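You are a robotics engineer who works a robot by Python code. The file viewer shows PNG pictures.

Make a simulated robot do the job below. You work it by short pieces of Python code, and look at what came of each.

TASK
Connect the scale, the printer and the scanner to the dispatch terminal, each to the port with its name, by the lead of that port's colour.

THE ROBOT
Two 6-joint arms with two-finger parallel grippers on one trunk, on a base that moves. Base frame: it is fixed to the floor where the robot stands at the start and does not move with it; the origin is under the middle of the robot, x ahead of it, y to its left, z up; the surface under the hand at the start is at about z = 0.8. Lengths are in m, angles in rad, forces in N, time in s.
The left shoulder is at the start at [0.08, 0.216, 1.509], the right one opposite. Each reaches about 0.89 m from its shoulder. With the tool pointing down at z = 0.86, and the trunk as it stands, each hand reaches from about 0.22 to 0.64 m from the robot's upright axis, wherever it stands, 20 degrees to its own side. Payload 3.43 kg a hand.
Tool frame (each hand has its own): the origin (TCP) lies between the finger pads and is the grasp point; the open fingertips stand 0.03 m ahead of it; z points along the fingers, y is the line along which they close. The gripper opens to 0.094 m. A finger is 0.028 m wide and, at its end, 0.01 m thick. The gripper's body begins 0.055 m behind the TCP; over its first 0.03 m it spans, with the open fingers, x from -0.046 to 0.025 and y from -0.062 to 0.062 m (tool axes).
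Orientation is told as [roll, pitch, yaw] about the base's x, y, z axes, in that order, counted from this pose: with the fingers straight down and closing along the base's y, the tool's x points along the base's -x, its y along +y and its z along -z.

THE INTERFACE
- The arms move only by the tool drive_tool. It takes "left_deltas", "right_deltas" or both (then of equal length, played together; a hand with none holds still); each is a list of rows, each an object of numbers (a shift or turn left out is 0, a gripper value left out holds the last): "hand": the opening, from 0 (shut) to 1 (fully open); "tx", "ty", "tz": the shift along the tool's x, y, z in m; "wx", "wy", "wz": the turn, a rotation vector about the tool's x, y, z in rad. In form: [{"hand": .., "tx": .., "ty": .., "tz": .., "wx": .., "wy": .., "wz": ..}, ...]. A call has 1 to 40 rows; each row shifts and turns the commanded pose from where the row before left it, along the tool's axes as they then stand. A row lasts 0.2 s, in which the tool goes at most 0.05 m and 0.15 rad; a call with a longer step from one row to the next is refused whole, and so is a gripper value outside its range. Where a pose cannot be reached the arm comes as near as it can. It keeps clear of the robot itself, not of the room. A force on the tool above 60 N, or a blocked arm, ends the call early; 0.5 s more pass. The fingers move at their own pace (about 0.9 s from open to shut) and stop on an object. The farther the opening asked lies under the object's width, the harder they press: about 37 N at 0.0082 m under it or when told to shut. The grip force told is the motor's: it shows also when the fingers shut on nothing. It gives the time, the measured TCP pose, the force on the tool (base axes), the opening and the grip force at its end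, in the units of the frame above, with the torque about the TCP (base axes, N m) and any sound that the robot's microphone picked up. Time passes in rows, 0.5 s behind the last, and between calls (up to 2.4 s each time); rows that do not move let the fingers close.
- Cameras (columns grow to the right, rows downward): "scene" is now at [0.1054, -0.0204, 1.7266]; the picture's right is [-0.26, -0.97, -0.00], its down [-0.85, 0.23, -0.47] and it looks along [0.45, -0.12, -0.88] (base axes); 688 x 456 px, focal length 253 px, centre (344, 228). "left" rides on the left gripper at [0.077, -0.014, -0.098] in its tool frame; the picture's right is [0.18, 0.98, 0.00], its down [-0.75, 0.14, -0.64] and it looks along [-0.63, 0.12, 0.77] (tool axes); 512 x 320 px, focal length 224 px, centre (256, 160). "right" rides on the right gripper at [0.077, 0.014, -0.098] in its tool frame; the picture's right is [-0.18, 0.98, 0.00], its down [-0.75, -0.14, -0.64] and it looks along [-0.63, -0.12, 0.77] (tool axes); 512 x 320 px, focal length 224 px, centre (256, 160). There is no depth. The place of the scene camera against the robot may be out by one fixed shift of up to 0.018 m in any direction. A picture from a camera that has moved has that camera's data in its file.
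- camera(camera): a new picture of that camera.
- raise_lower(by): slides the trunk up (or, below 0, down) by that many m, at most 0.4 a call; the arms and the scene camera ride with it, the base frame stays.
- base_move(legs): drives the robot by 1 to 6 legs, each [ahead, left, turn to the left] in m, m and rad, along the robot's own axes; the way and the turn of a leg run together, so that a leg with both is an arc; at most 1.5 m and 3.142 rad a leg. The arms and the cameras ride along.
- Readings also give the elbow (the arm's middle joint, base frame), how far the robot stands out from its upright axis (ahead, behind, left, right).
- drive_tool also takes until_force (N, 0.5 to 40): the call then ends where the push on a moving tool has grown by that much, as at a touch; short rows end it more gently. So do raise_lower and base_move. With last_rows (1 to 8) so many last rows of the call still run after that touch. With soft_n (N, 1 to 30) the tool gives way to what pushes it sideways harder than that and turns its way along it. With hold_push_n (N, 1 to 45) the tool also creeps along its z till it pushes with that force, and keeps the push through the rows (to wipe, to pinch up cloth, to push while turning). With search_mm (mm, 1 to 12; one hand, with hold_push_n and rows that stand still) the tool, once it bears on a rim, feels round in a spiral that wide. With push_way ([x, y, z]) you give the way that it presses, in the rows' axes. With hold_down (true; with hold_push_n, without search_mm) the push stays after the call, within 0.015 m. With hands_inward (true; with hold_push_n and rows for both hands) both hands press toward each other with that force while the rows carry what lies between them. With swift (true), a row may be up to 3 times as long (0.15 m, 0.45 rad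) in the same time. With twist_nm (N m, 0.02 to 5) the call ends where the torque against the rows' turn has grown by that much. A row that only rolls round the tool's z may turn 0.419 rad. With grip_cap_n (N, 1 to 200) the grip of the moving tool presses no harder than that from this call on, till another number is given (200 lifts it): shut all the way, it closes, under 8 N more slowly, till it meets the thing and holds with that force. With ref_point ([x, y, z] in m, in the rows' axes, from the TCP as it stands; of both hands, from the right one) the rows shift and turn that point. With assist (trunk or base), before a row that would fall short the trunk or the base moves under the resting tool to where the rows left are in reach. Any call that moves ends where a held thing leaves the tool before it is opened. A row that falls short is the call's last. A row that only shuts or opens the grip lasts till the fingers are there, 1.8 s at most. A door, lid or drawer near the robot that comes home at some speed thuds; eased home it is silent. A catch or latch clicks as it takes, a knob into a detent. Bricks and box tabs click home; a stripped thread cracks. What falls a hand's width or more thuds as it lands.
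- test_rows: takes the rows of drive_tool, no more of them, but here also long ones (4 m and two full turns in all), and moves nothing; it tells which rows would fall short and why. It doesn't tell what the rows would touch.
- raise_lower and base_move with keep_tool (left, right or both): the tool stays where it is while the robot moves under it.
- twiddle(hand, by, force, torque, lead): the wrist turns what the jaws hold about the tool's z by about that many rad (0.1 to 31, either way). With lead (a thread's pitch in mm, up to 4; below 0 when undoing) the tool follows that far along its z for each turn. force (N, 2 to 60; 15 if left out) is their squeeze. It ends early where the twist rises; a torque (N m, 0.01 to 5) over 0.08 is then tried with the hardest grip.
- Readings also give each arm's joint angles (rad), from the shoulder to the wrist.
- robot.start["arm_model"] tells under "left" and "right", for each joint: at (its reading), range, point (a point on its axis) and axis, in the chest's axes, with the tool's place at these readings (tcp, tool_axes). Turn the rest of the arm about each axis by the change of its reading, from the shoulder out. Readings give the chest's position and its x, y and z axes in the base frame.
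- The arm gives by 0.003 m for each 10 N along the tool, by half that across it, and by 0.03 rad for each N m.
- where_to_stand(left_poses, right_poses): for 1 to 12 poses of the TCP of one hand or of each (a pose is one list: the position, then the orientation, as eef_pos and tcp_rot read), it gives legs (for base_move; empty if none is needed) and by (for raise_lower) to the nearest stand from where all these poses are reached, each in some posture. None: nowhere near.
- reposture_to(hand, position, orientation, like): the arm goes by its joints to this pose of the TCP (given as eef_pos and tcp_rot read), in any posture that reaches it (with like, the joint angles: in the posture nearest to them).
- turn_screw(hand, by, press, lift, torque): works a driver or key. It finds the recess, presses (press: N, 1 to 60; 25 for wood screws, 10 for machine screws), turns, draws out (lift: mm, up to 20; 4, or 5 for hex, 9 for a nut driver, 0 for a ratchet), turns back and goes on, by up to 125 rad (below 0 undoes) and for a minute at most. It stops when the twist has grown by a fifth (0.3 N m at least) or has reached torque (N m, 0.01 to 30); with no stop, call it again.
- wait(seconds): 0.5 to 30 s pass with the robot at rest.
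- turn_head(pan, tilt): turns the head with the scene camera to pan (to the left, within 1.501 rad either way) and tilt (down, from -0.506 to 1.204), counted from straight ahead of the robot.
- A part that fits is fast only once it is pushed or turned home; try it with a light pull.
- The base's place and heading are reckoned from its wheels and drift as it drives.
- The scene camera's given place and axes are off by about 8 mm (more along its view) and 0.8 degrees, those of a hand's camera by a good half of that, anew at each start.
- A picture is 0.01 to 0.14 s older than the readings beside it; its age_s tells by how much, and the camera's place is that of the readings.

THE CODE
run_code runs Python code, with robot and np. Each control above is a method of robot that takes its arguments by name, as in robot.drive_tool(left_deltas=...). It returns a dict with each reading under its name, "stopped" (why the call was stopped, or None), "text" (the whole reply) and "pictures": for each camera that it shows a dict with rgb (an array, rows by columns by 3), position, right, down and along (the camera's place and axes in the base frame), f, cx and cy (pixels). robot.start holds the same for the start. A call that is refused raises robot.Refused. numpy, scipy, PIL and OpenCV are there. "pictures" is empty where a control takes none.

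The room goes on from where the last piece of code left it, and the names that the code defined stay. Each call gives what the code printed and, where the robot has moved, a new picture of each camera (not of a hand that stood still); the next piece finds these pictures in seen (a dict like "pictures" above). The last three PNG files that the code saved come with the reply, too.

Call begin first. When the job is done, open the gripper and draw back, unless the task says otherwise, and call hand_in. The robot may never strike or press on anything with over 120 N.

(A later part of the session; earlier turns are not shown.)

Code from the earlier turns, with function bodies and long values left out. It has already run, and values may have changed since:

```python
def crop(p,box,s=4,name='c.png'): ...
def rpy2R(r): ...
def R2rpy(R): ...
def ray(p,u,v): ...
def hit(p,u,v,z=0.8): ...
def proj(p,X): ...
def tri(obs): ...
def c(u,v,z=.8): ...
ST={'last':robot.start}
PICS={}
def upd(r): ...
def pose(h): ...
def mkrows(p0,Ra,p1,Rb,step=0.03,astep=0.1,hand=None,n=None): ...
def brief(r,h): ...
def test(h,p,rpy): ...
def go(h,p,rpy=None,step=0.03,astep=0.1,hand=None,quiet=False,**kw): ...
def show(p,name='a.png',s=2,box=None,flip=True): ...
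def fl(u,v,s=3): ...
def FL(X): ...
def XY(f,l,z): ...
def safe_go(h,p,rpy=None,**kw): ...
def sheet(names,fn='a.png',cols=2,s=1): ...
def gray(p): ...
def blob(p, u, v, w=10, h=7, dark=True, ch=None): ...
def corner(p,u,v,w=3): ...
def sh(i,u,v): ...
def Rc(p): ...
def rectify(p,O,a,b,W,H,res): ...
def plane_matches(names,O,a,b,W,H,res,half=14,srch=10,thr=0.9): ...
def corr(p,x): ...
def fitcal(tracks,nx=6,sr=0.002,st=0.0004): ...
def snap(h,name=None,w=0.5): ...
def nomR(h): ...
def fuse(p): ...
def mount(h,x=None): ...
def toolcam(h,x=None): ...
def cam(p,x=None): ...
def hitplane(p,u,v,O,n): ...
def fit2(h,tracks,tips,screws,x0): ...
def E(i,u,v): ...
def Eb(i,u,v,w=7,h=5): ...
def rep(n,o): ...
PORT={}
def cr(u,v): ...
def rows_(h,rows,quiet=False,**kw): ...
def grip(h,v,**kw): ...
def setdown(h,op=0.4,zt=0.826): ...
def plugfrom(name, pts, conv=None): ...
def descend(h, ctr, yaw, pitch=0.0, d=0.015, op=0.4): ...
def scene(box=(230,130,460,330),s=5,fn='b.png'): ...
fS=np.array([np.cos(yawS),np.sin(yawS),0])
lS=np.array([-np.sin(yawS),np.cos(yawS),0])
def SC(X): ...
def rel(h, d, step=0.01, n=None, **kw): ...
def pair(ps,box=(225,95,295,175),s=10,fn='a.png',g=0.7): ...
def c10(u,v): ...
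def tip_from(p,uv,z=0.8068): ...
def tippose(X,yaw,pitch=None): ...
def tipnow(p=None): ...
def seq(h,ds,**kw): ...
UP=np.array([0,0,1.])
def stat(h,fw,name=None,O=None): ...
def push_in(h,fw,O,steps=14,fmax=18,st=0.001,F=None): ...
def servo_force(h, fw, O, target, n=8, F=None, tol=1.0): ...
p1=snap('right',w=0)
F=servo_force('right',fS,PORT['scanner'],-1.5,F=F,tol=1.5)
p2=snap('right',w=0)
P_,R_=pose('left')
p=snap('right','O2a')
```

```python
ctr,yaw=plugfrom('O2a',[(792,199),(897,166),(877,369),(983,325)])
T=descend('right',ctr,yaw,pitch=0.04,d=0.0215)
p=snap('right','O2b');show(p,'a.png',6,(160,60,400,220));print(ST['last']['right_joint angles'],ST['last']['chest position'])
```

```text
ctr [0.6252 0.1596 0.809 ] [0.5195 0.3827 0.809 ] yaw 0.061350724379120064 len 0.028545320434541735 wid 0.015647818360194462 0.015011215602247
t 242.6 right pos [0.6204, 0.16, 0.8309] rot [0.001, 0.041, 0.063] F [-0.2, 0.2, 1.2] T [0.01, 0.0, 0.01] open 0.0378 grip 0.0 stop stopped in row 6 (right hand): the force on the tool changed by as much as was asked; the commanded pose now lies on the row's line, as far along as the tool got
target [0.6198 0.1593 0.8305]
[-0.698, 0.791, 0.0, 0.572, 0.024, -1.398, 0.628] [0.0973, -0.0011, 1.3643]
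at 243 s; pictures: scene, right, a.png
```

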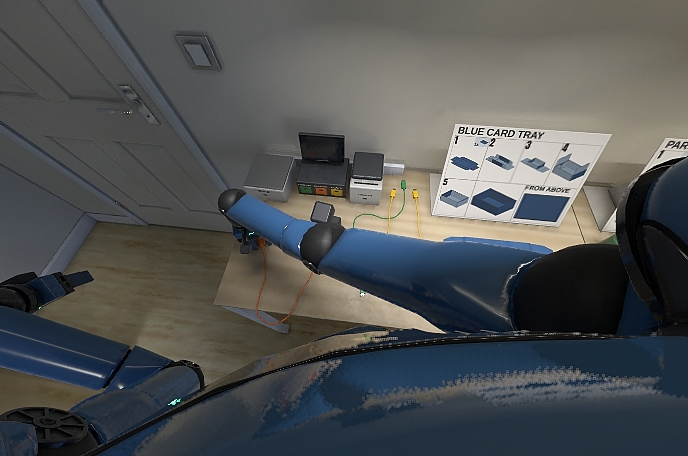

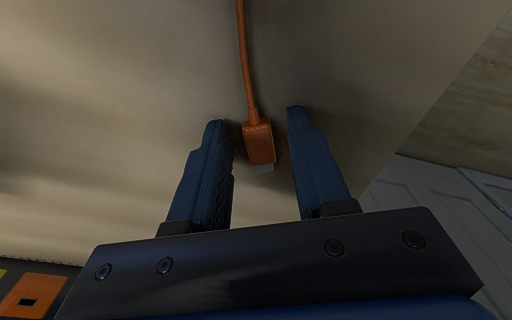

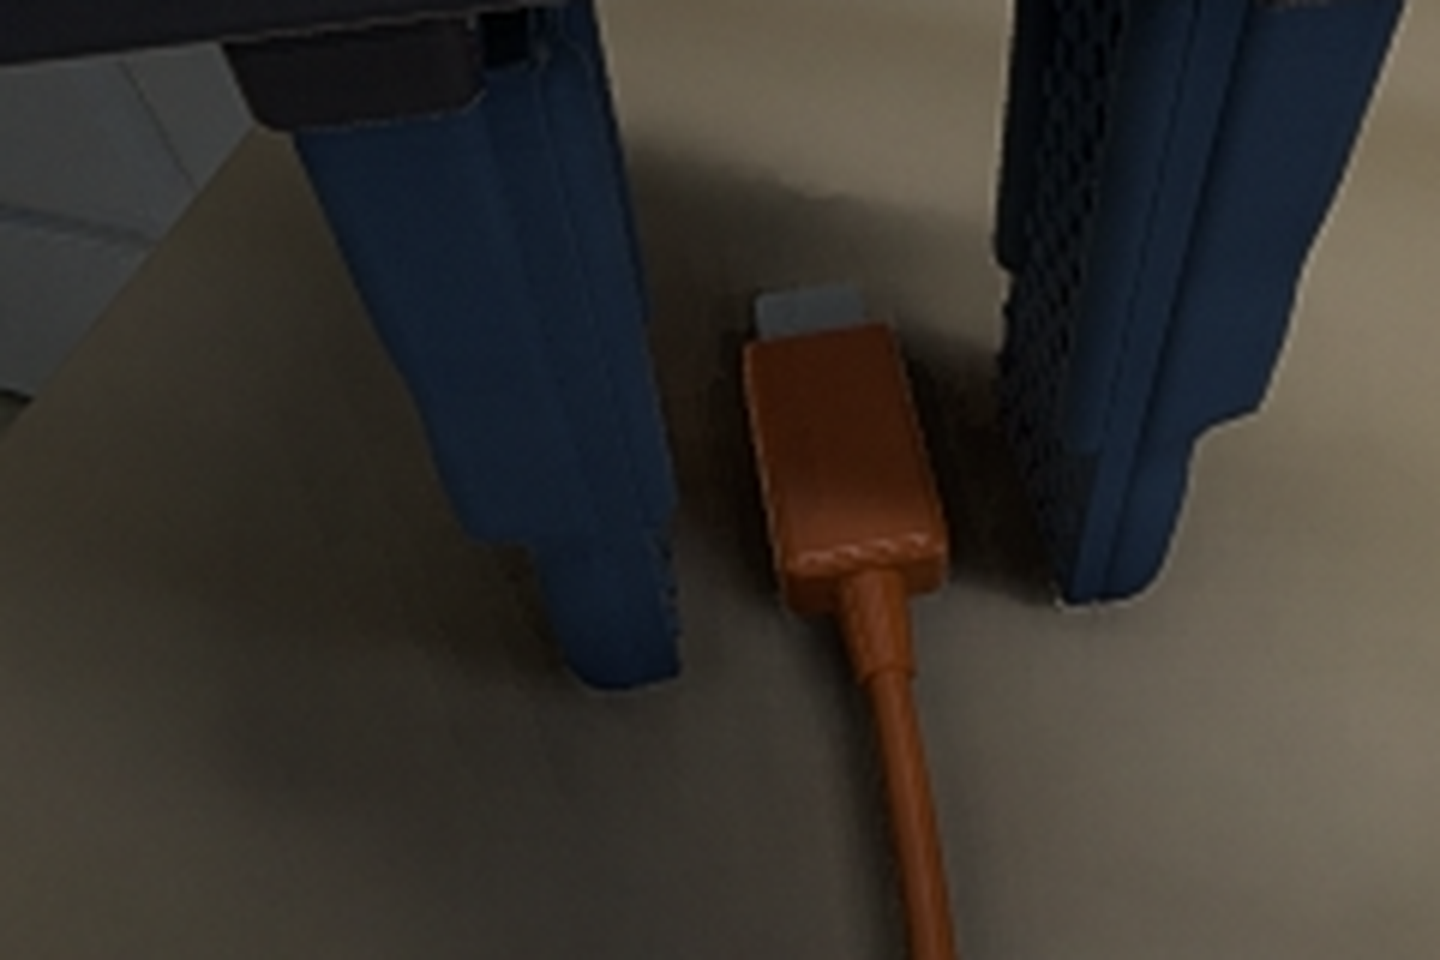

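```python
rel('right',[0,0,0.0006],quiet=True)
grip('right',0.0,grip_cap_n=200)
pa=snap('right','O2c')
rel('right',[0,0,0.05])
pb=snap('right','O2d')
pair([pa,pb],box=(225,105,295,185))
# the terminal's heading, from its three sockets and its lower edge
d=PORT['green']-PORT['yellow'];print('terminal yaw',np.arctan2(-d[0],d[1]))
```

```text
t 244.8 right pos [0.6204, 0.1588, 0.8323] rot [-0.001, 0.04, 0.062] F [0.3, 0.3, -0.3] T [-0.02, 0.04, 0.0] open 0.016 grip 37.0 stop None
t 246.7 right pos [0.6201, 0.1591, 0.8805] rot [0.0, 0.04, 0.062] F [0.6, -0.2, 0.7] T [0.0, -0.01, 0.0] open 0.016 grip 37.4 stop None
terminal yaw -0.39032371945670163
at 247 s; pictures: scene, right, a.png
```

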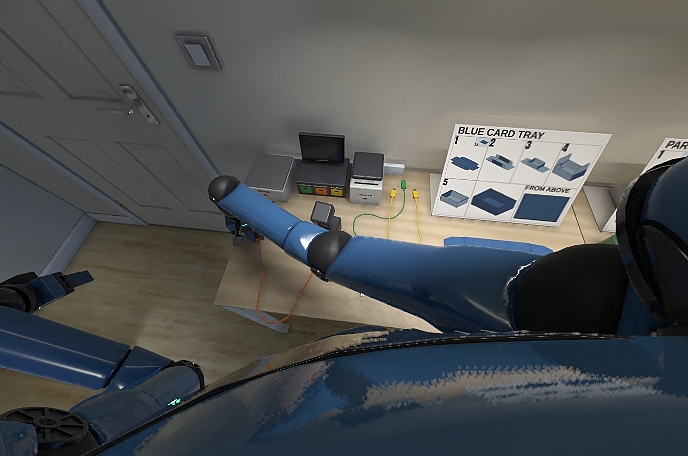

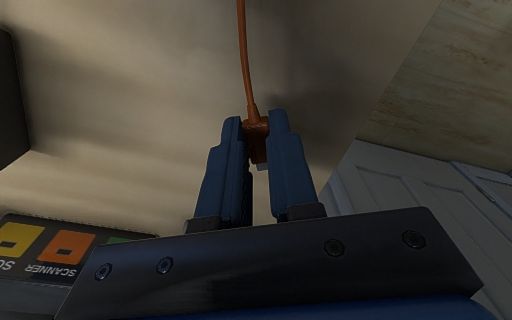

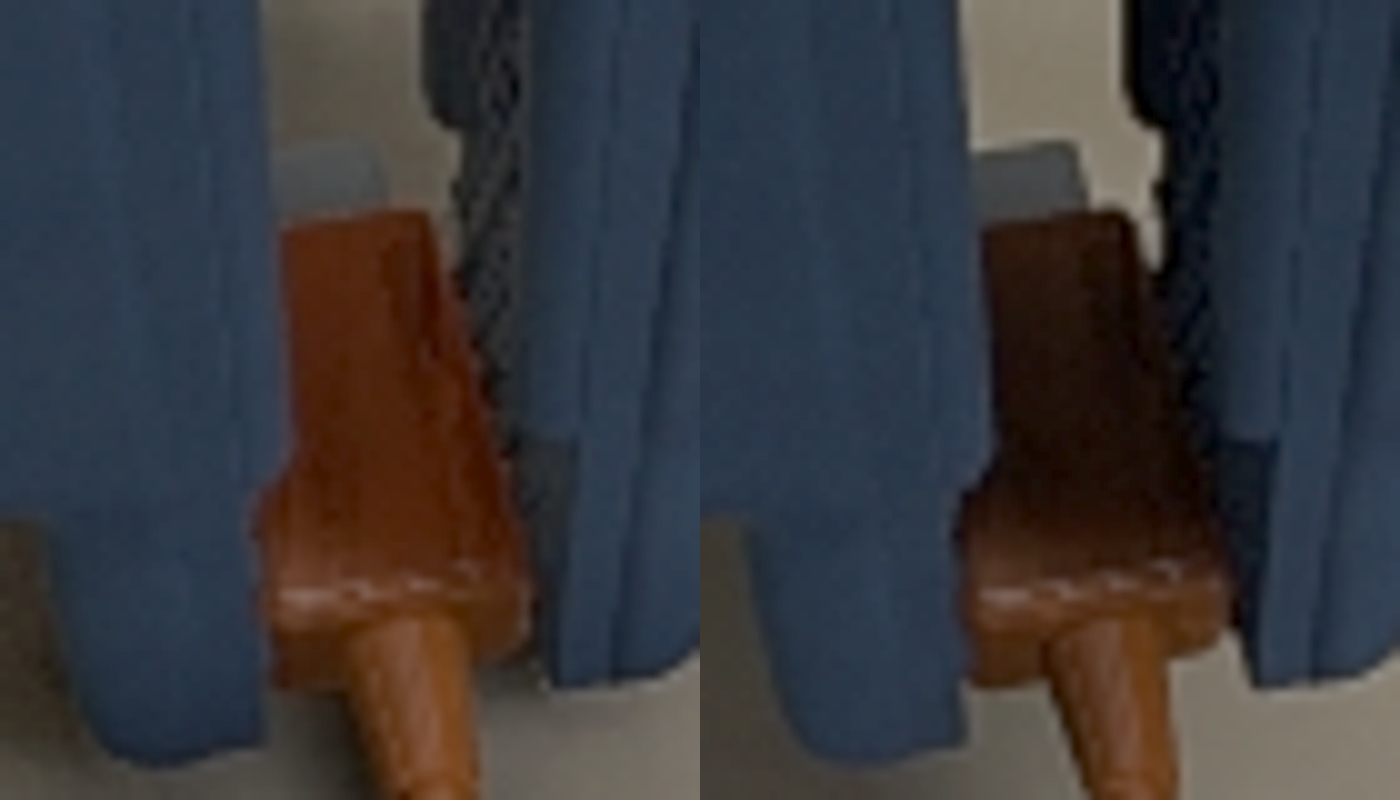

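```python
def c10b(u,v): return 295-u/10,185-v/10
TIP=tip_from(PICS['O2c'],c10b(288,149));PITCH=0.04
yawK=-0.39;fK=np.array([np.cos(yawK),np.sin(yawK),0]);lK=np.cross(UP,fK)
# scanner head as points
hp=[(0.5118,0.1524,0.9803),(0.5238,0.1501,0.9414),(0.5817,0.139,0.9617),(0.5706,0.1411,0.9962)]
hp=np.array([XY(*x) for x in hp])+0.001*fS
HEAD=np.array([(1-a)*((1-b)*hp[0]+b*hp[3])+a*((1-b)*hp[1]+b*hp[2])+c_*lS for a in np.linspace(0,1,5) for b in np.linspace(0,1,7) for c_ in np.linspace(-0.003,0.047,6)])
def segd(A,B,P):
    t=np.clip((P-A)@(B-A)/((B-A)@(B-A)),0,1);return np.linalg.norm(A+t[:,None]*(B-A)-P,axis=1).min()
def boxd(P_,R_,lo,hi,P):
    L=(P-P_)@R_;return np.linalg.norm(np.maximum(np.maximum(np.array(lo)-L,L-np.array(hi)),0),axis=1).min()
def clear(P_,rp,chz=None):
    R_=rpy2R(rp);ch=np.array(ST['last']['chest position']);
    if chz: ch[2]=chz
    Sh=ch+[0.0797,-0.2154,0];W=P_-0.205*R_[:,2];d=W-Sh;D=np.linalg.norm(d);a,b=0.364,0.324
    if D>a+b: return 'out of reach'
    u=d/D;v=-UP+u*u[2];v/=np.linalg.norm(v);x=(a*a-b*b+D*D)/(2*D);El=Sh+u*x+v*np.sqrt(a*a-x*x)
    return 'D %.3f elbow %s forearm gap %.3f camera gap %.3f body gap %.3f'%(D,El,segd(El,W,HEAD)-0.05,boxd(P_,R_,[0.03,-0.008,-0.14],[0.105,0.036,-0.095],HEAD),boxd(P_,R_,[-0.046,-0.052,-0.14],[0.035,0.052,-0.055],HEAD))
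print(clear(pose('right')[0],R2rpy(pose('right')[1])),ST['last']['right_elbow'])
W=[(XY(0.60,0.32,0.895),[0,PITCH,-0.35]),(XY(0.66,0.265,0.89),[0,PITCH,yawK]),tippose(PORT['orange']-0.012*fK+0.012*UP,yawK),tippose(PORT['orange']-0.010*fK-0.004*UP,yawK)]
for P,rp in W: print(FL(P),clear(P,rp))
```

```text
tip in tool [-0.0298  0.0001  0.0261] rpy [-0.0011  0.04    0.0628]
D 0.650 elbow [ 0.3806 -0.047   1.1144] forearm gap 0.097 camera gap 0.159 body gap 0.122 [0.3835, -0.0458, 1.1205]
[0.6   0.32  0.895] D 0.639 elbow [ 0.4016 -0.0903  1.1068] forearm gap 0.070 camera gap 0.112 body gap 0.076
[0.66  0.265 0.89 ] D 0.641 elbow [ 0.4171 -0.1229  1.1069] forearm gap 0.053 camera gap 0.065 body gap 0.046
[0.6843 0.21   0.8811] D 0.629 elbow [ 0.4085 -0.1522  1.0906] forearm gap 0.043 camera gap 0.016 body gap 0.061
[0.6863 0.21   0.8651] D 0.638 elbow [ 0.4109 -0.152   1.0927] forearm gap 0.035 camera gap 0.016 body gap 0.063
at 247 s; pictures: none, as the robot has not moved
```

```python
for i,(P,rp) in enumerate(W):
    r=safe_go('right',P,rp,step=0.012 if i<2 else 0.005,**({'until_force':3} if i>=1 else {}))
    if r is None or r['stopped']: break
p,F=stat('right',fK,'OT0',PORT['orange']);print(ST['last']['right_elbow'])
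show(p,'a.png',8,(200,100,330,215));scene();
```

```text
t 249.3 right pos [0.6761, 0.0714, 0.8958] rot [-0.001, 0.035, -0.351] F [-0.2, -0.4, 0.8] T [-0.04, 0.02, -0.03] open 0.016 grip 36.9 stop None
t 253.1 right pos [0.7076, -0.004, 0.892] rot [0.0, 0.039, -0.387] F [0.5, -0.5, -0.2] T [0.02, 0.01, 0.0] open 0.016 grip 37.0 stop None
t 255.9 right pos [0.7159, -0.0611, 0.881] rot [0.0, 0.039, -0.387] F [-0.5, -0.4, -0.6] T [0.0, -0.03, 0.0] open 0.016 grip 36.5 stop None
t 257.0 right pos [0.7167, -0.0623, 0.8657] rot [-0.002, 0.041, -0.396] F [-0.7, 0.6, -0.3] T [-0.02, 0.0, 0.0] open 0.016 grip 36.4 stop None
tip (in,left,up) mm [-10.8   0.9  -4.3] F (fw,left,up) [ 0.   0.  -0.5] T [0.03, 0.04, 0.02] | other [0.38, 0.12, 0.14]
[0.4183, -0.1505, 1.0983]
at 258 s; pictures: scene, right, a.png, b.png
```

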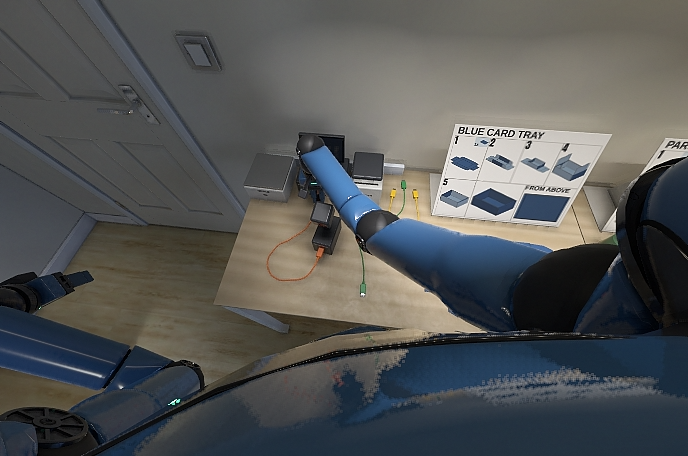

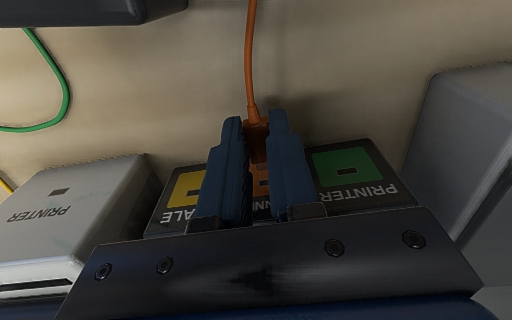

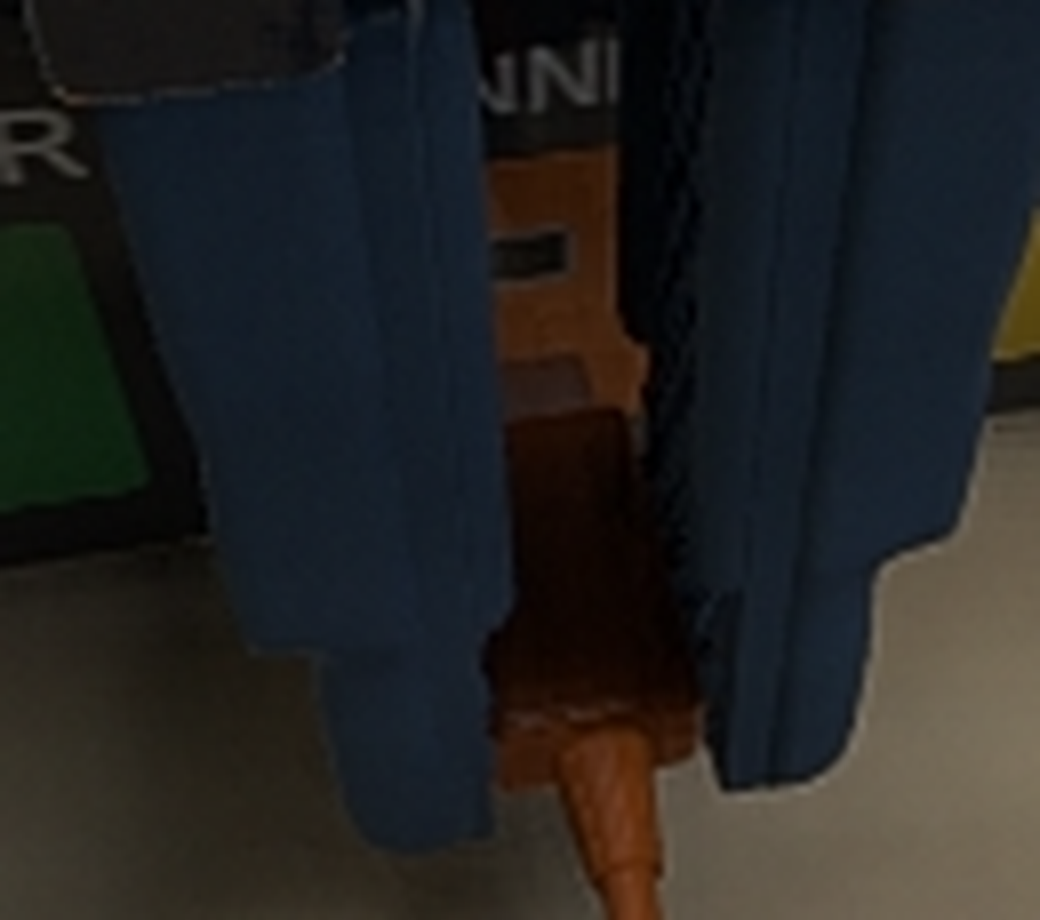

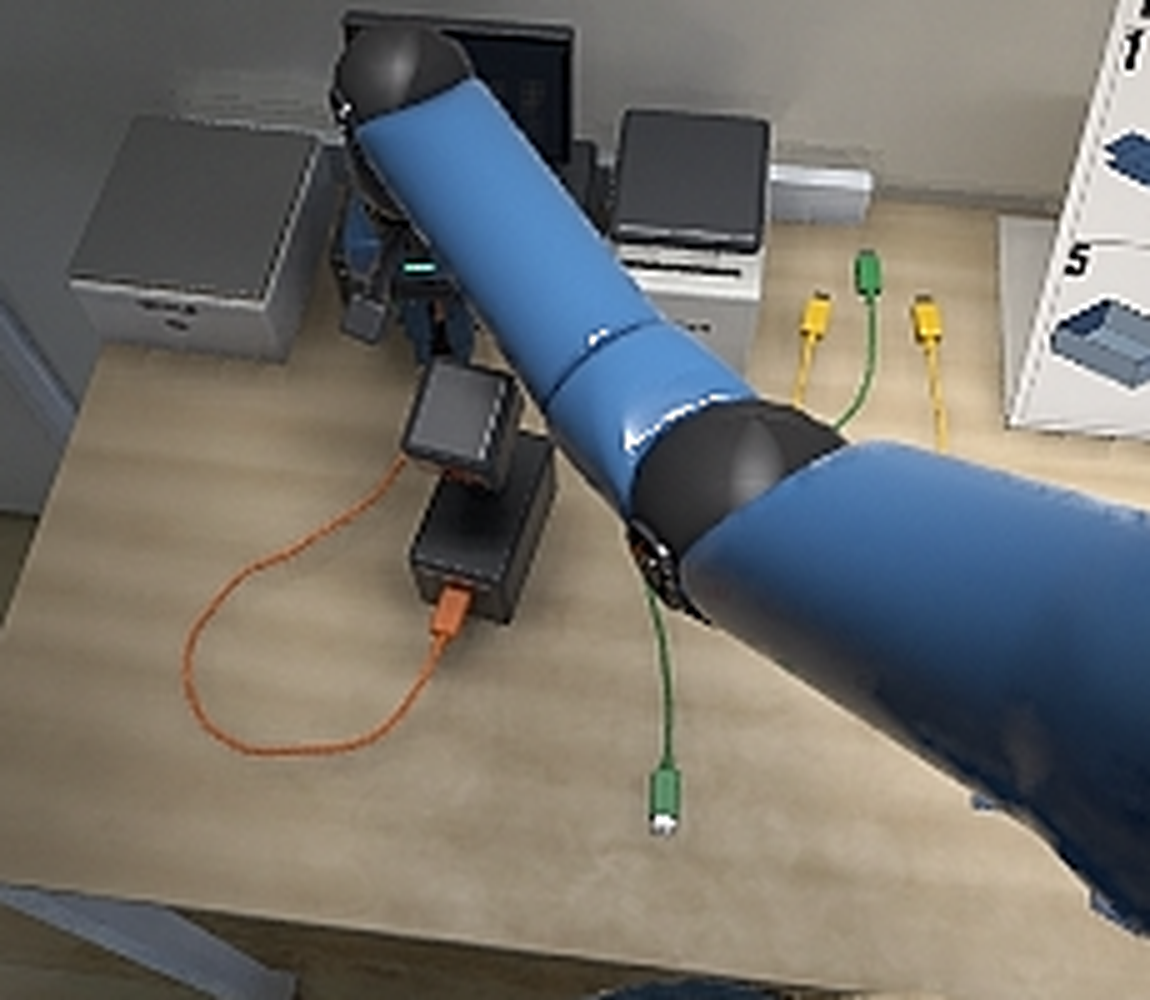

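```python
r=rel('right',fK*0.016,step=0.001,until_force=2)
p,F=stat('right',fK,'OT1',PORT['orange'])
pair([PICS['O2d'],p],box=(245,155,280,195),s=20,g=0.5)
```

```text
t 261.1 right pos [0.7268, -0.0668, 0.8647] rot [0.0, 0.041, -0.396] F [0.6, 0.4, 0.1] T [0.05, 0.0, 0.03] open 0.016 grip 37.2 stop stopped in row 15 (right hand): the force on the tool changed by as much as was asked; the commanded pose now lies on the row's line, as far along as the tool got
tip (in,left,up) mm [ 1.8  1.1 -5. ] F (fw,left,up) [-0.2  0.1 -0. ] T [-0.02, 0.01, 0.0] | other [0.12, -0.09, -0.11]
at 262 s; pictures: scene, right, a.png
```

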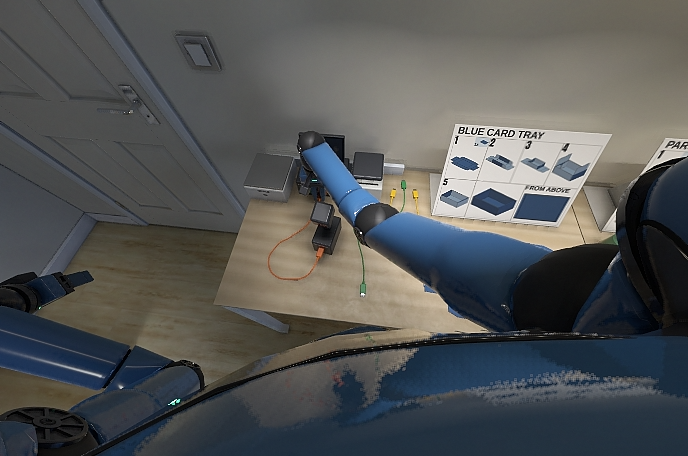

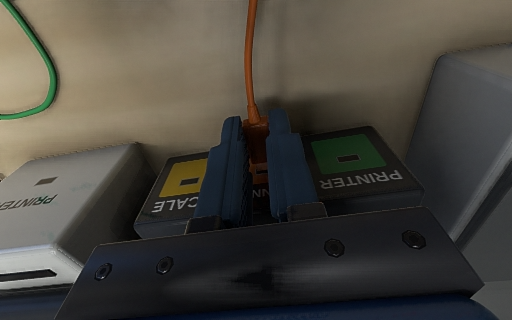

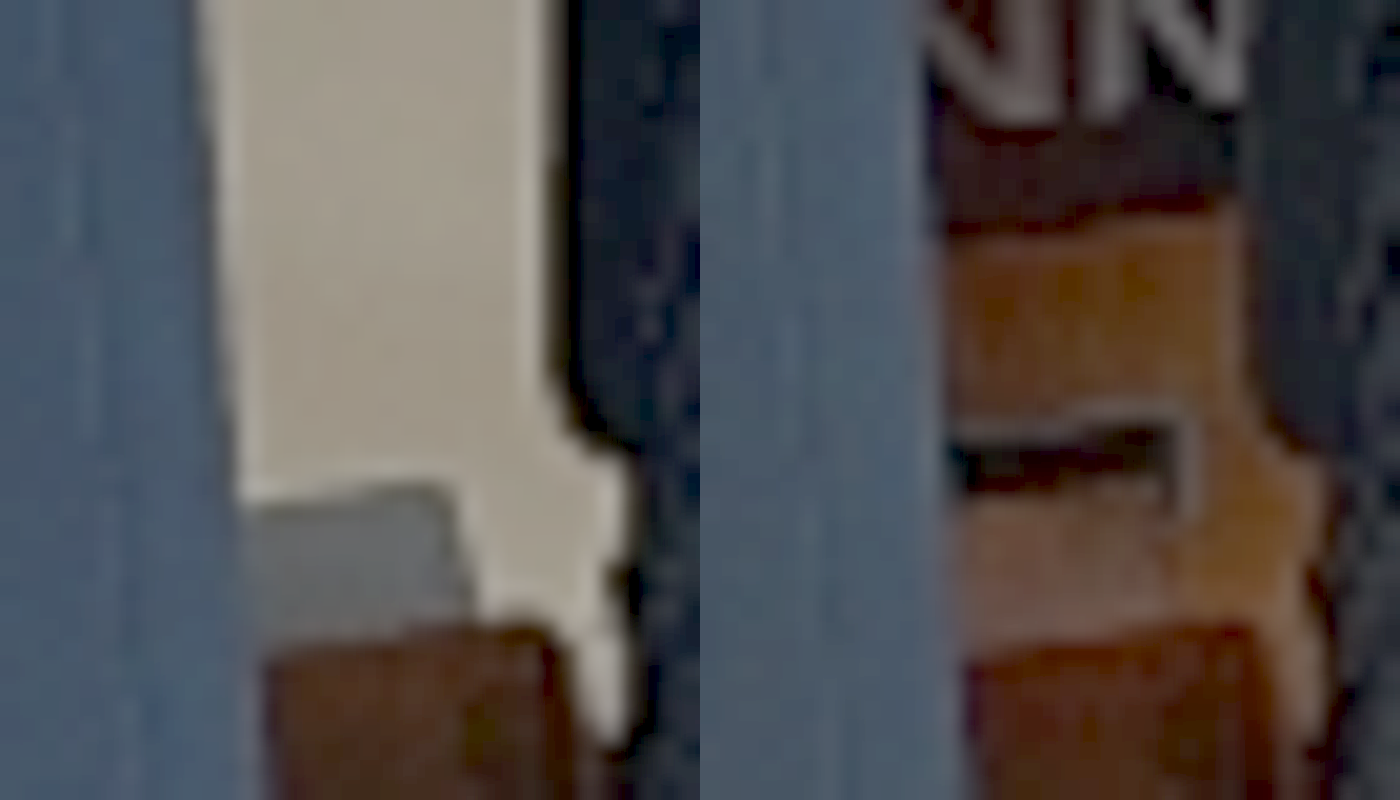

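```python
seq('right',[-0.0012*fK,0.0028*UP-0.0002*lK])
p,F=stat('right',fK,'OT2',PORT['orange'])
p,F=push_in('right',fK,PORT['orange'],steps=6,fmax=6,F=F)
pair([PICS['OT2'],p],box=(245,155,280,195),s=20,g=0.5)
```

```text
t 262.3 right pos [0.7246, -0.0682, 0.8675] rot [0.0, 0.039, -0.394] F [0.0, 0.5, -0.6] T [0.0, -0.04, 0.0] open 0.016 grip 36.6 stop None
tip (in,left,up) mm [ 0.3 -0.6 -2.2] F (fw,left,up) [-0.1 -0.5 -0.4] T [-0.01, 0.0, -0.01] | other [-0.17, 0.26, -0.13]
tip (in,left,up) mm [ 0.6 -0.4 -2.5] F (fw,left,up) [-0.1 -0.3 -0.4] T [0.0, 0.01, -0.01] | other [0.16, 0.01, -0.34]
tip (in,left,up) mm [ 1.8 -0.6 -3. ] F (fw,left,up) [-1.7 -0.2  0.4] T [0.02, 0.06, -0.04] | other [-0.29, -0.17, -0.31]
tip (in,left,up) mm [ 2.9 -0.7 -2.7] F (fw,left,up) [-2.4  0.3  0.6] T [0.01, 0.05, -0.01] | other [0.39, 0.1, -0.46]
tip (in,left,up) mm [ 2.9 -0.7 -2.7] F (fw,left,up) [-2.5  0.2  0.6] T [-0.01, 0.02, 0.01] | other [-0.17, 0.11, 0.04]
tip (in,left,up) mm [ 4.3  0.  -3. ] F (fw,left,up) [-3.9 -0.4  0.5] T [0.06, 0.09, -0.02] | other [0.22, 0.38, 0.02]
tip (in,left,up) mm [ 4.7 -0.1 -2.9] F (fw,left,up) [-5.3 -0.6  1.5] T [0.01, 0.08, 0.01] | other [0.08, -0.52, -0.15]
at 269 s; pictures: scene, a.png
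```

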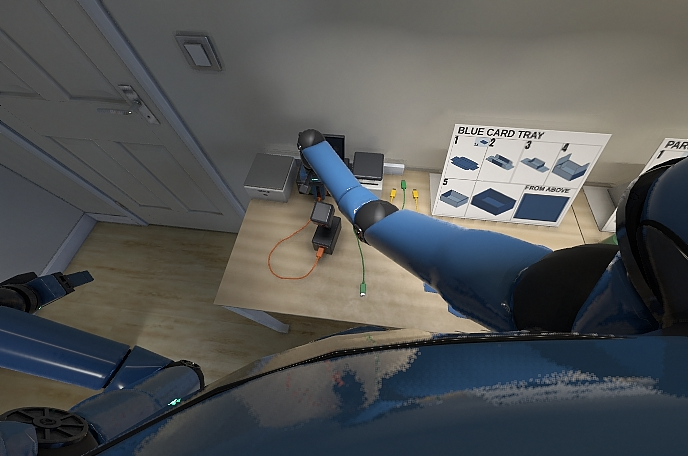

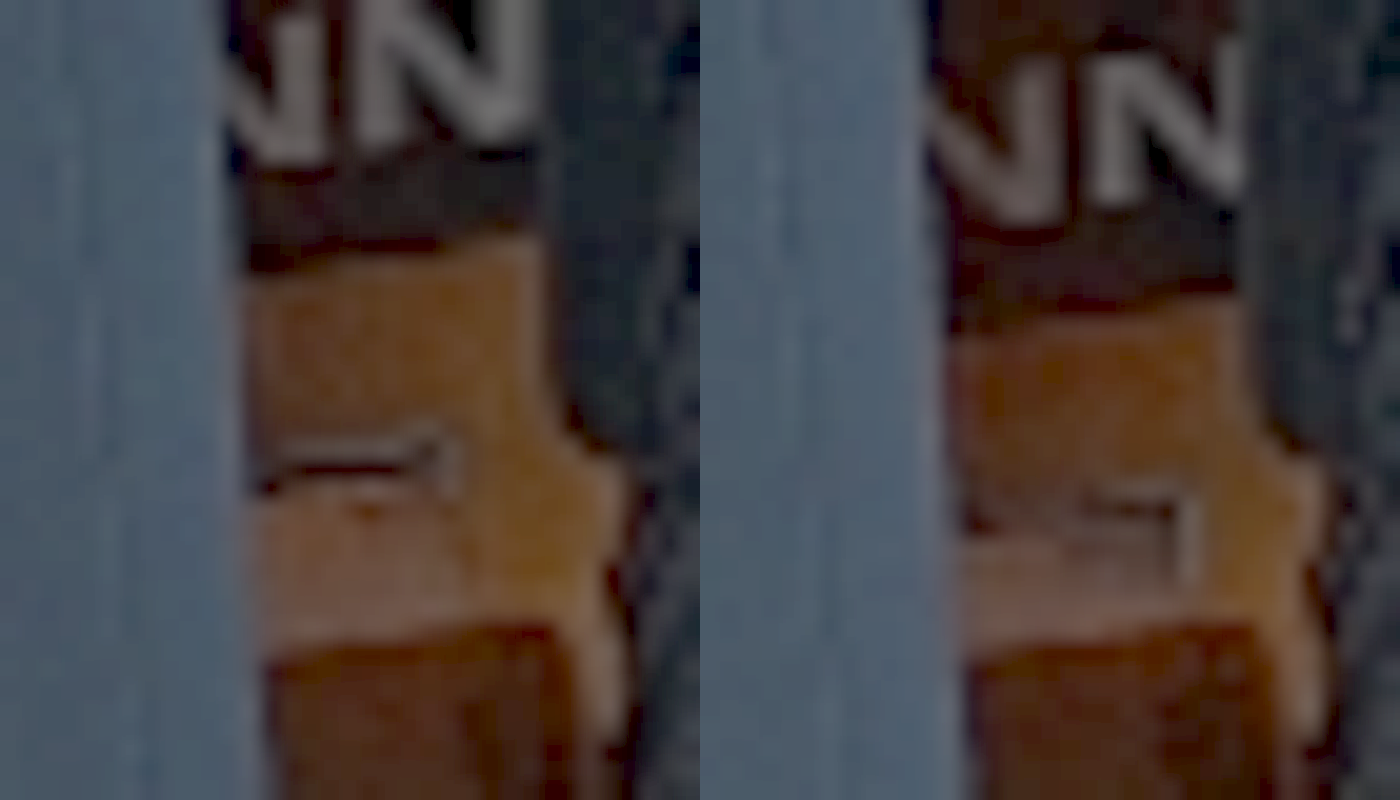

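```python
p,F=push_in('right',fK,PORT['orange'],steps=16,fmax=16,F=F)
PICS['OT3']=p
pair([PICS['OT1'],p],box=(235,115,290,205),s=10,g=0.5)
```

```text
tip (in,left,up) mm [ 5.2 -0.3 -3.2] F (fw,left,up) [-6.1 -0.5  1.7] T [0.04, 0.1, -0.04] | other [-0.1, -0.21, 0.1]
tip (in,left,up) mm [ 5.  -0.3 -2.8] F (fw,left,up) [-6.5 -0.5  0.4] T [0.02, 0.15, 0.02] | other [-0.25, 0.13, -0.06]
tip (in,left,up) mm [ 4.5 -0.3 -2.9] F (fw,left,up) [-8.3  0.7 -0.2] T [0.08, 0.18, 0.04] | other [-0.07, -0.19, -0.21]
tip (in,left,up) mm [ 4.8 -0.3 -2.9] F (fw,left,up) [-8.7  1.1  0.8] T [0.12, 0.18, -0.02] | other [0.41, 0.08, 0.22]
tip (in,left,up) mm [ 5.3 -0.2 -2.6] F (fw,left,up) [-9.4 -0.3  1.6] T [0.05, 0.17, -0.01] | other [0.57, 0.02, -0.46]
tip (in,left,up) mm [ 5.8  0.2 -2.8] F (fw,left,up) [-11.   -1.3   1.9] T [0.02, 0.22, -0.05] | other [-0.23, -0.15, 0.02]
heard snap
tip (in,left,up) mm [ 8.9 -0.2 -3.7] F (fw,left,up) [-8.2  1.4 -0.8] T [0.13, 0.23, 0.01] | other [0.34, -0.19, -0.22]
tip (in,left,up) mm [ 9.5 -1.  -2.7] F (fw,left,up) [-9.  -0.6 -0.1] T [0.09, 0.18, -0.03] | other [-0.2, 0.2, 0.06]
tip (in,left,up) mm [ 9.9 -0.8 -2.7] F (fw,left,up) [-10.3  -0.3   0.3] T [0.04, 0.19, -0.05] | other [0.5, 0.08, -0.18]
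tip (in,left,up) mm [ 9.9 -0.8 -2.7] F (fw,left,up) [-10.6   0.1   0.4] T [0.09, 0.21, -0.02] | other [-0.55, -0.05, -0.13]
tip (in,left,up) mm [11.   1.1 -2.5] F (fw,left,up) [-14.5   1.   -0.8] T [0.13, 0.32, -0.05] | other [-0.09, 0.08, 0.06]
tip (in,left,up) mm [10.9  1.1 -2.6] F (fw,left,up) [-14.9   0.    0.6] T [0.16, 0.29, -0.07] | other [-0.3, -0.12, -0.05]
tip (in,left,up) mm [11.   1.1 -2.6] F (fw,left,up) [-16.3   0.7   0.7] T [0.16, 0.32, -0.08] | other [-0.1, 0.05, 0.25]
at 281 s; pictures: scene, right, a.png
```

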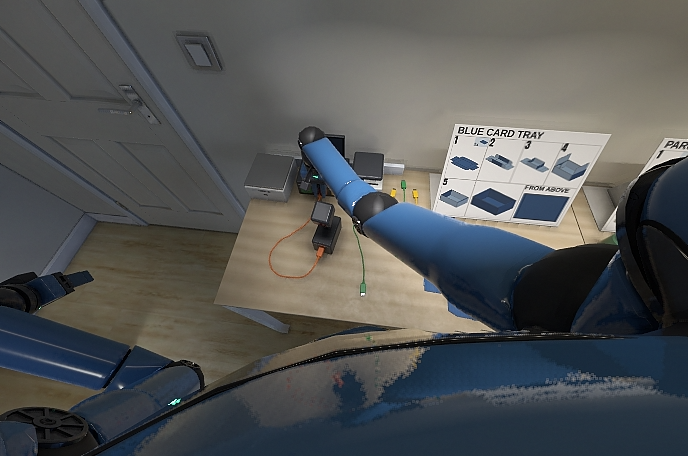

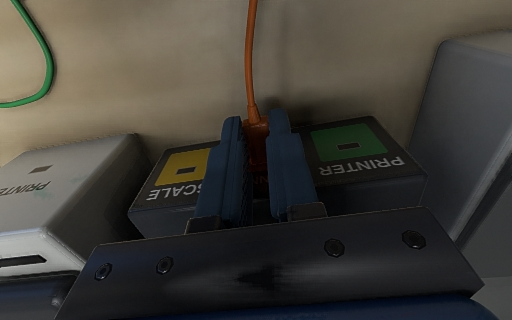

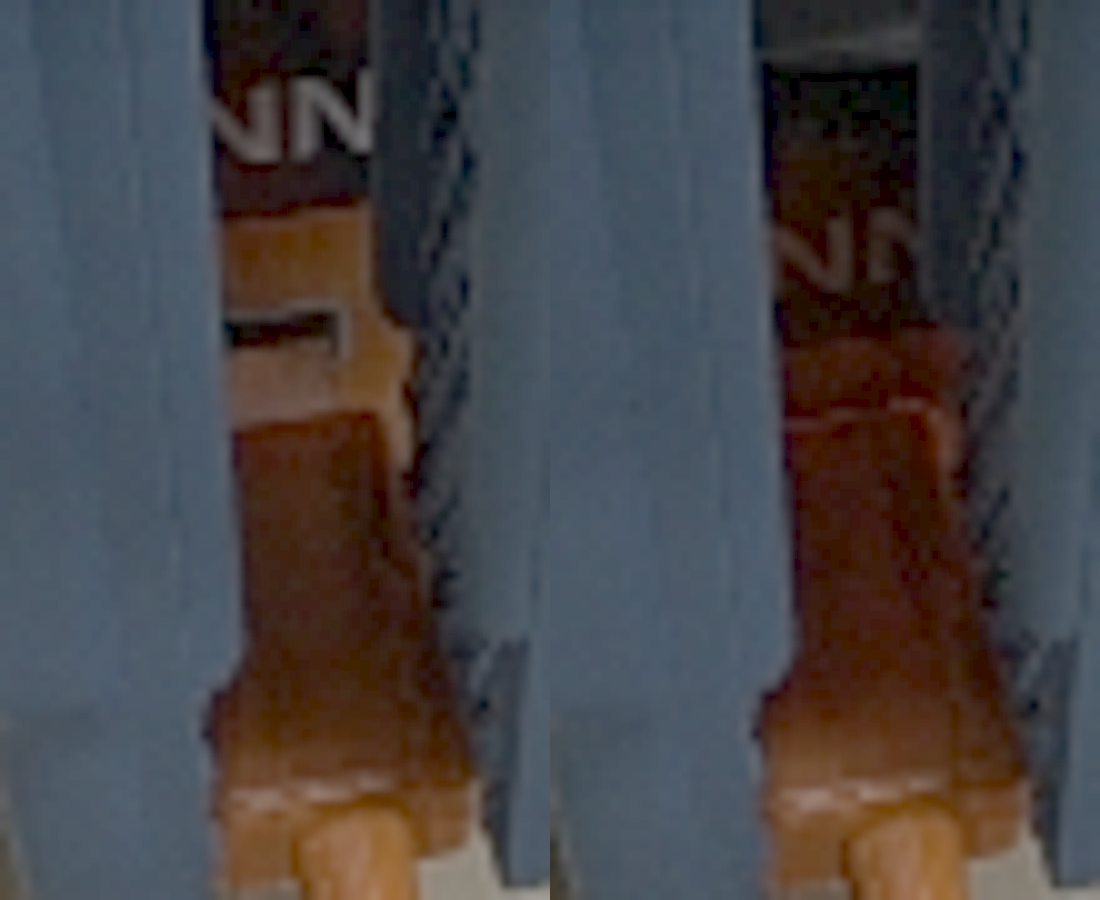

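```python
def finish(h,fw,O,F):
    print('-- light pull');F=servo_force(h,fw,O,2.0,F=F,n=8)
    print('-- press');F=servo_force(h,fw,O,-13,F=F,tol=1.5,n=8)
    print('-- ease');F=servo_force(h,fw,O,-2,F=F,tol=2,n=6)
    grip(h,0.35)
    rel(h,-0.004*fw+0.012*UP,step=0.005)
finish('right',fK,PORT['orange'],F)
rel('right',-0.015*fK+0.04*UP,step=0.008,until_force=3)
p=snap('right','OT4');show(p,'a.png',6,(160,60,400,220))
```

```text
-- light pull
tip (in,left,up) mm [11.1  1.3 -2.5] F (fw,left,up) [-12.6   0.4  -1.7] T [0.18, 0.31, -0.08] | other [-0.03, 0.06, 0.08]
tip (in,left,up) mm [10.7  0.8 -3.2] F (fw,left,up) [-10.3  -0.1   0.3] T [0.12, 0.25, -0.06] | other [-0.17, -0.08, 0.43]
tip (in,left,up) mm [10.6  1.2 -2.9] F (fw,left,up) [-7.1  0.1 -0.9] T [0.06, 0.18, -0.08] | other [0.08, -0.11, 0.28]
tip (in,left,up) mm [10.4  1.1 -2.8] F (fw,left,up) [-3.3 -0.9 -1.6] T [0.01, 0.11, -0.08] | other [-0.02, -0.21, 0.44]
tip (in,left,up) mm [11.1  0.6 -2.7] F (fw,left,up) [3.9 0.4 0.6] T [-0.08, -0.11, -0.03] | other [0.29, -0.04, 0.46]
tip (in,left,up) mm [11.   0.5 -2.7] F (fw,left,up) [ 4.7  0.4 -1. ] T [-0.04, -0.09, -0.04] | other [-0.19, -0.21, -0.34]
tip (in,left,up) mm [10.5  0.7 -2.8] F (fw,left,up) [ 2.6  0.2 -0.7] T [-0.02, -0.01, -0.01] | other [0.24, 0.43, -0.01]
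-- press
tip (in,left,up) mm [10.7  0.8 -2.8] F (fw,left,up) [-2.5 -0.8 -1.1] T [0.03, 0.06, -0.05] | other [0.18, 0.28, 0.24]
tip (in,left,up) mm [10.7  0.6 -3.1] F (fw,left,up) [-6.5  0.2 -1.2] T [0.05, 0.17, -0.04] | other [0.32, 0.06, 0.26]
tip (in,left,up) mm [11.1  0.7 -2.7] F (fw,left,up) [-8.3 -0.5 -0.3] T [0.02, 0.2, -0.03] | other [0.05, 0.62, -0.2]
tip (in,left,up) mm [11.1  0.7 -2.6] F (fw,left,up) [-10.7   0.2   2.2] T [0.1, 0.22, -0.04] | other [0.0, -0.3, 0.04]
tip (in,left,up) mm [11.2  0.7 -2.6] F (fw,left,up) [-11.    0.1   1.8] T [0.07, 0.21, -0.03] | other [0.15, 0.16, 0.53]
tip (in,left,up) mm [10.3  0.8 -3. ] F (fw,left,up) [-12.2   0.2   0.6] T [0.13, 0.26, 0.0] | other [-0.04, 0.39, -0.22]
-- ease
tip (in,left,up) mm [10.2  0.8 -3.4] F (fw,left,up) [-8.3 -0.5 -0.2] T [0.05, 0.2, -0.03] | other [0.23, 0.01, -0.25]
tip (in,left,up) mm [10.5  0.9 -3.1] F (fw,left,up) [-4.8 -0.6 -1.1] T [0.0, 0.14, -0.07] | other [0.08, -0.15, -0.38]
tip (in,left,up) mm [10.5  0.9 -3.1] F (fw,left,up) [-4.3 -0.7 -1.1] T [0.02, 0.14, -0.06] | other [0.04, -0.05, 0.34]
tip (in,left,up) mm [10.7  0.7 -3.5] F (fw,left,up) [-2.7 -0.6 -1.7] T [0.04, 0.09, -0.03] | other [0.05, -0.28, -0.18]
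tip (in,left,up) mm [10.7  0.7 -3.5] F (fw,left,up) [-3.1 -1.   0. ] T [0.04, 0.05, -0.06] | other [0.36, 0.22, 0.13]
t 298.4 right pos [0.7362, -0.0705, 0.8663] rot [-0.004, 0.044, -0.395] F [0.4, 0.1, 0.4] T [0.0, 0.0, -0.01] open 0.0329 grip 0.1 stop None
t 299.9 right pos [0.7331, -0.0699, 0.879] rot [-0.004, 0.044, -0.395] F [0.3, 0.6, -0.3] T [0.01, 0.03, -0.01] open 0.0329 grip 0.1 stop None
t 302.1 right pos [0.72, -0.0654, 0.9197] rot [-0.004, 0.044, -0.395] F [0.2, -0.6, 0.9] T [0.02, -0.01, 0.0] open 0.0329 grip 0.0 stop None
at 303 s; pictures: scene, right, a.png
```

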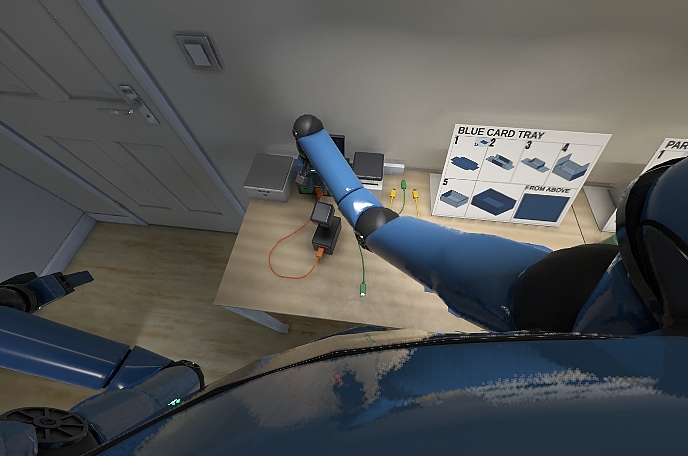

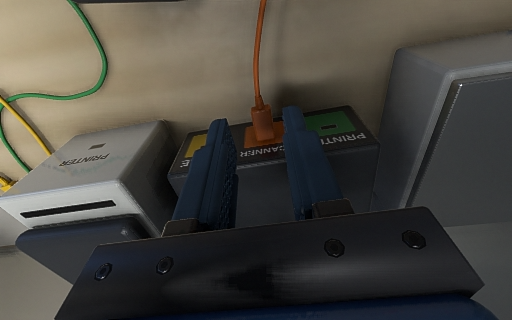

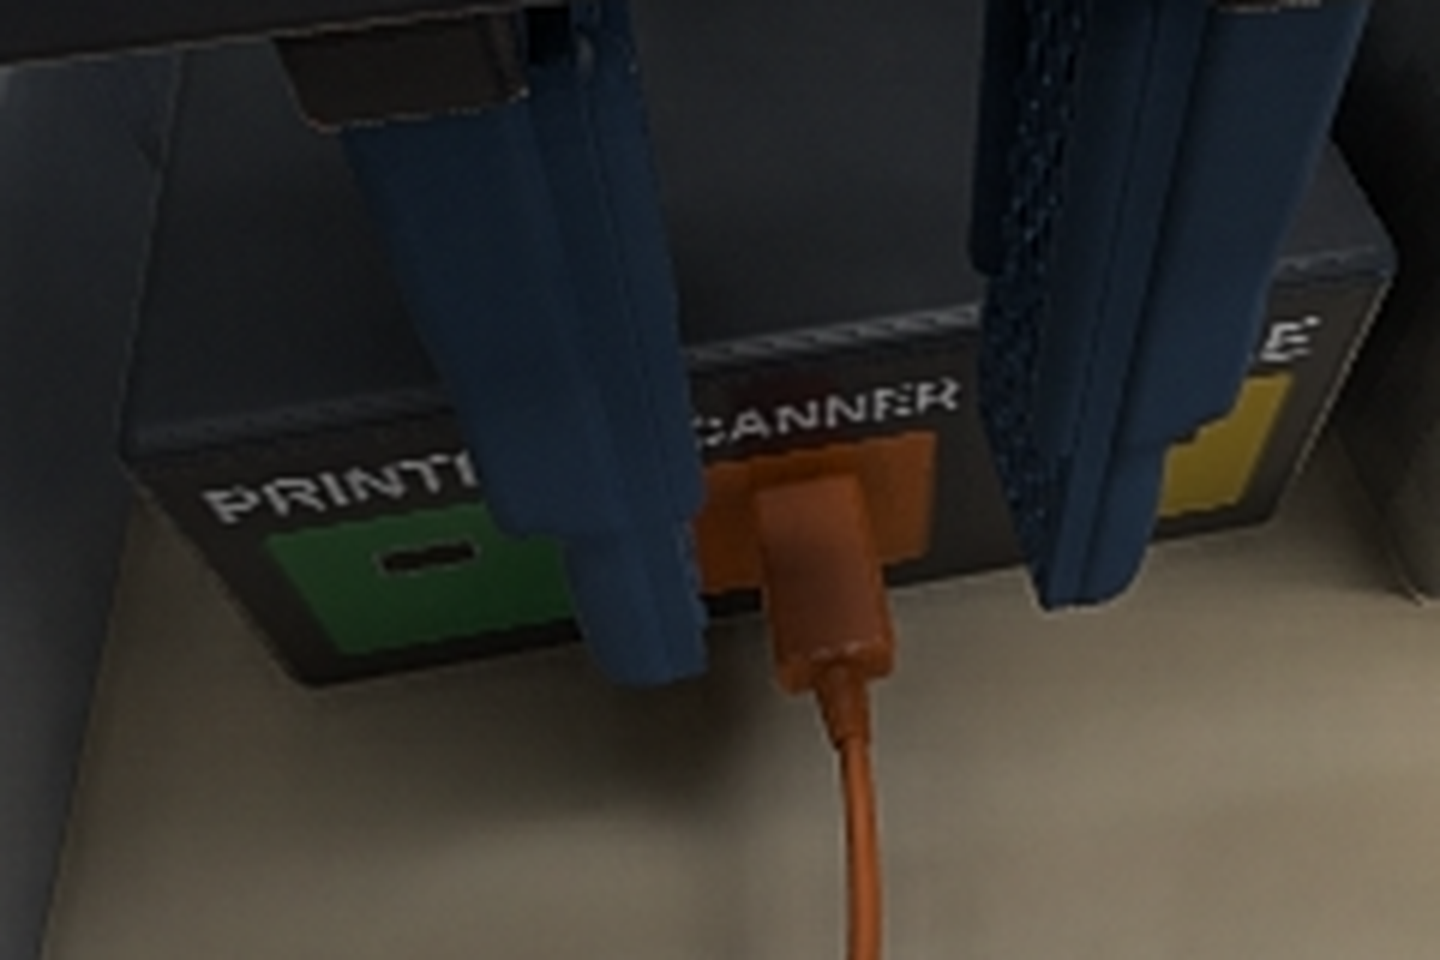

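```python
for P,rp in [(XY(0.68,0.20,0.965),[0,0,-0.39]),(XY(0.67,-0.05,0.965),[0,0,-0.39]),(XY(0.74,-0.075,0.885),[0,0,-0.5])]:
    print(clear(P,rp))
    if safe_go('right',P,rp,step=0.02) is None: break
p=snap('right','Y1a');show(p,'a.png',6,(160,20,400,180))
```

```text
D 0.580 elbow [ 0.4039 -0.1539  1.0857] forearm gap 0.087 camera gap 0.064 body gap 0.069
t 303.6 right pos [0.7031, -0.0689, 0.9632] rot [0.004, 0.001, -0.392] F [0.1, -0.3, 0.4] T [0.0, 0.0, -0.02] open 0.0329 grip 0.1 stop None
D 0.473 elbow [ 0.3158 -0.2429  1.0288] forearm gap 0.192 camera gap 0.164 body gap 0.152
NOT MOVED right hand would fall short: row 2, 3, 4, 5, 6, 7 (row 2: joint 5 at its end (1 is at the shoulder); short by 0.012 m and 0.0 rad; the last pose is in reach with the trunk moved by 0.05 m; with assist the robot looks for a place from which the rows are in reach)
at 304 s; pictures: scene, right, a.png
```

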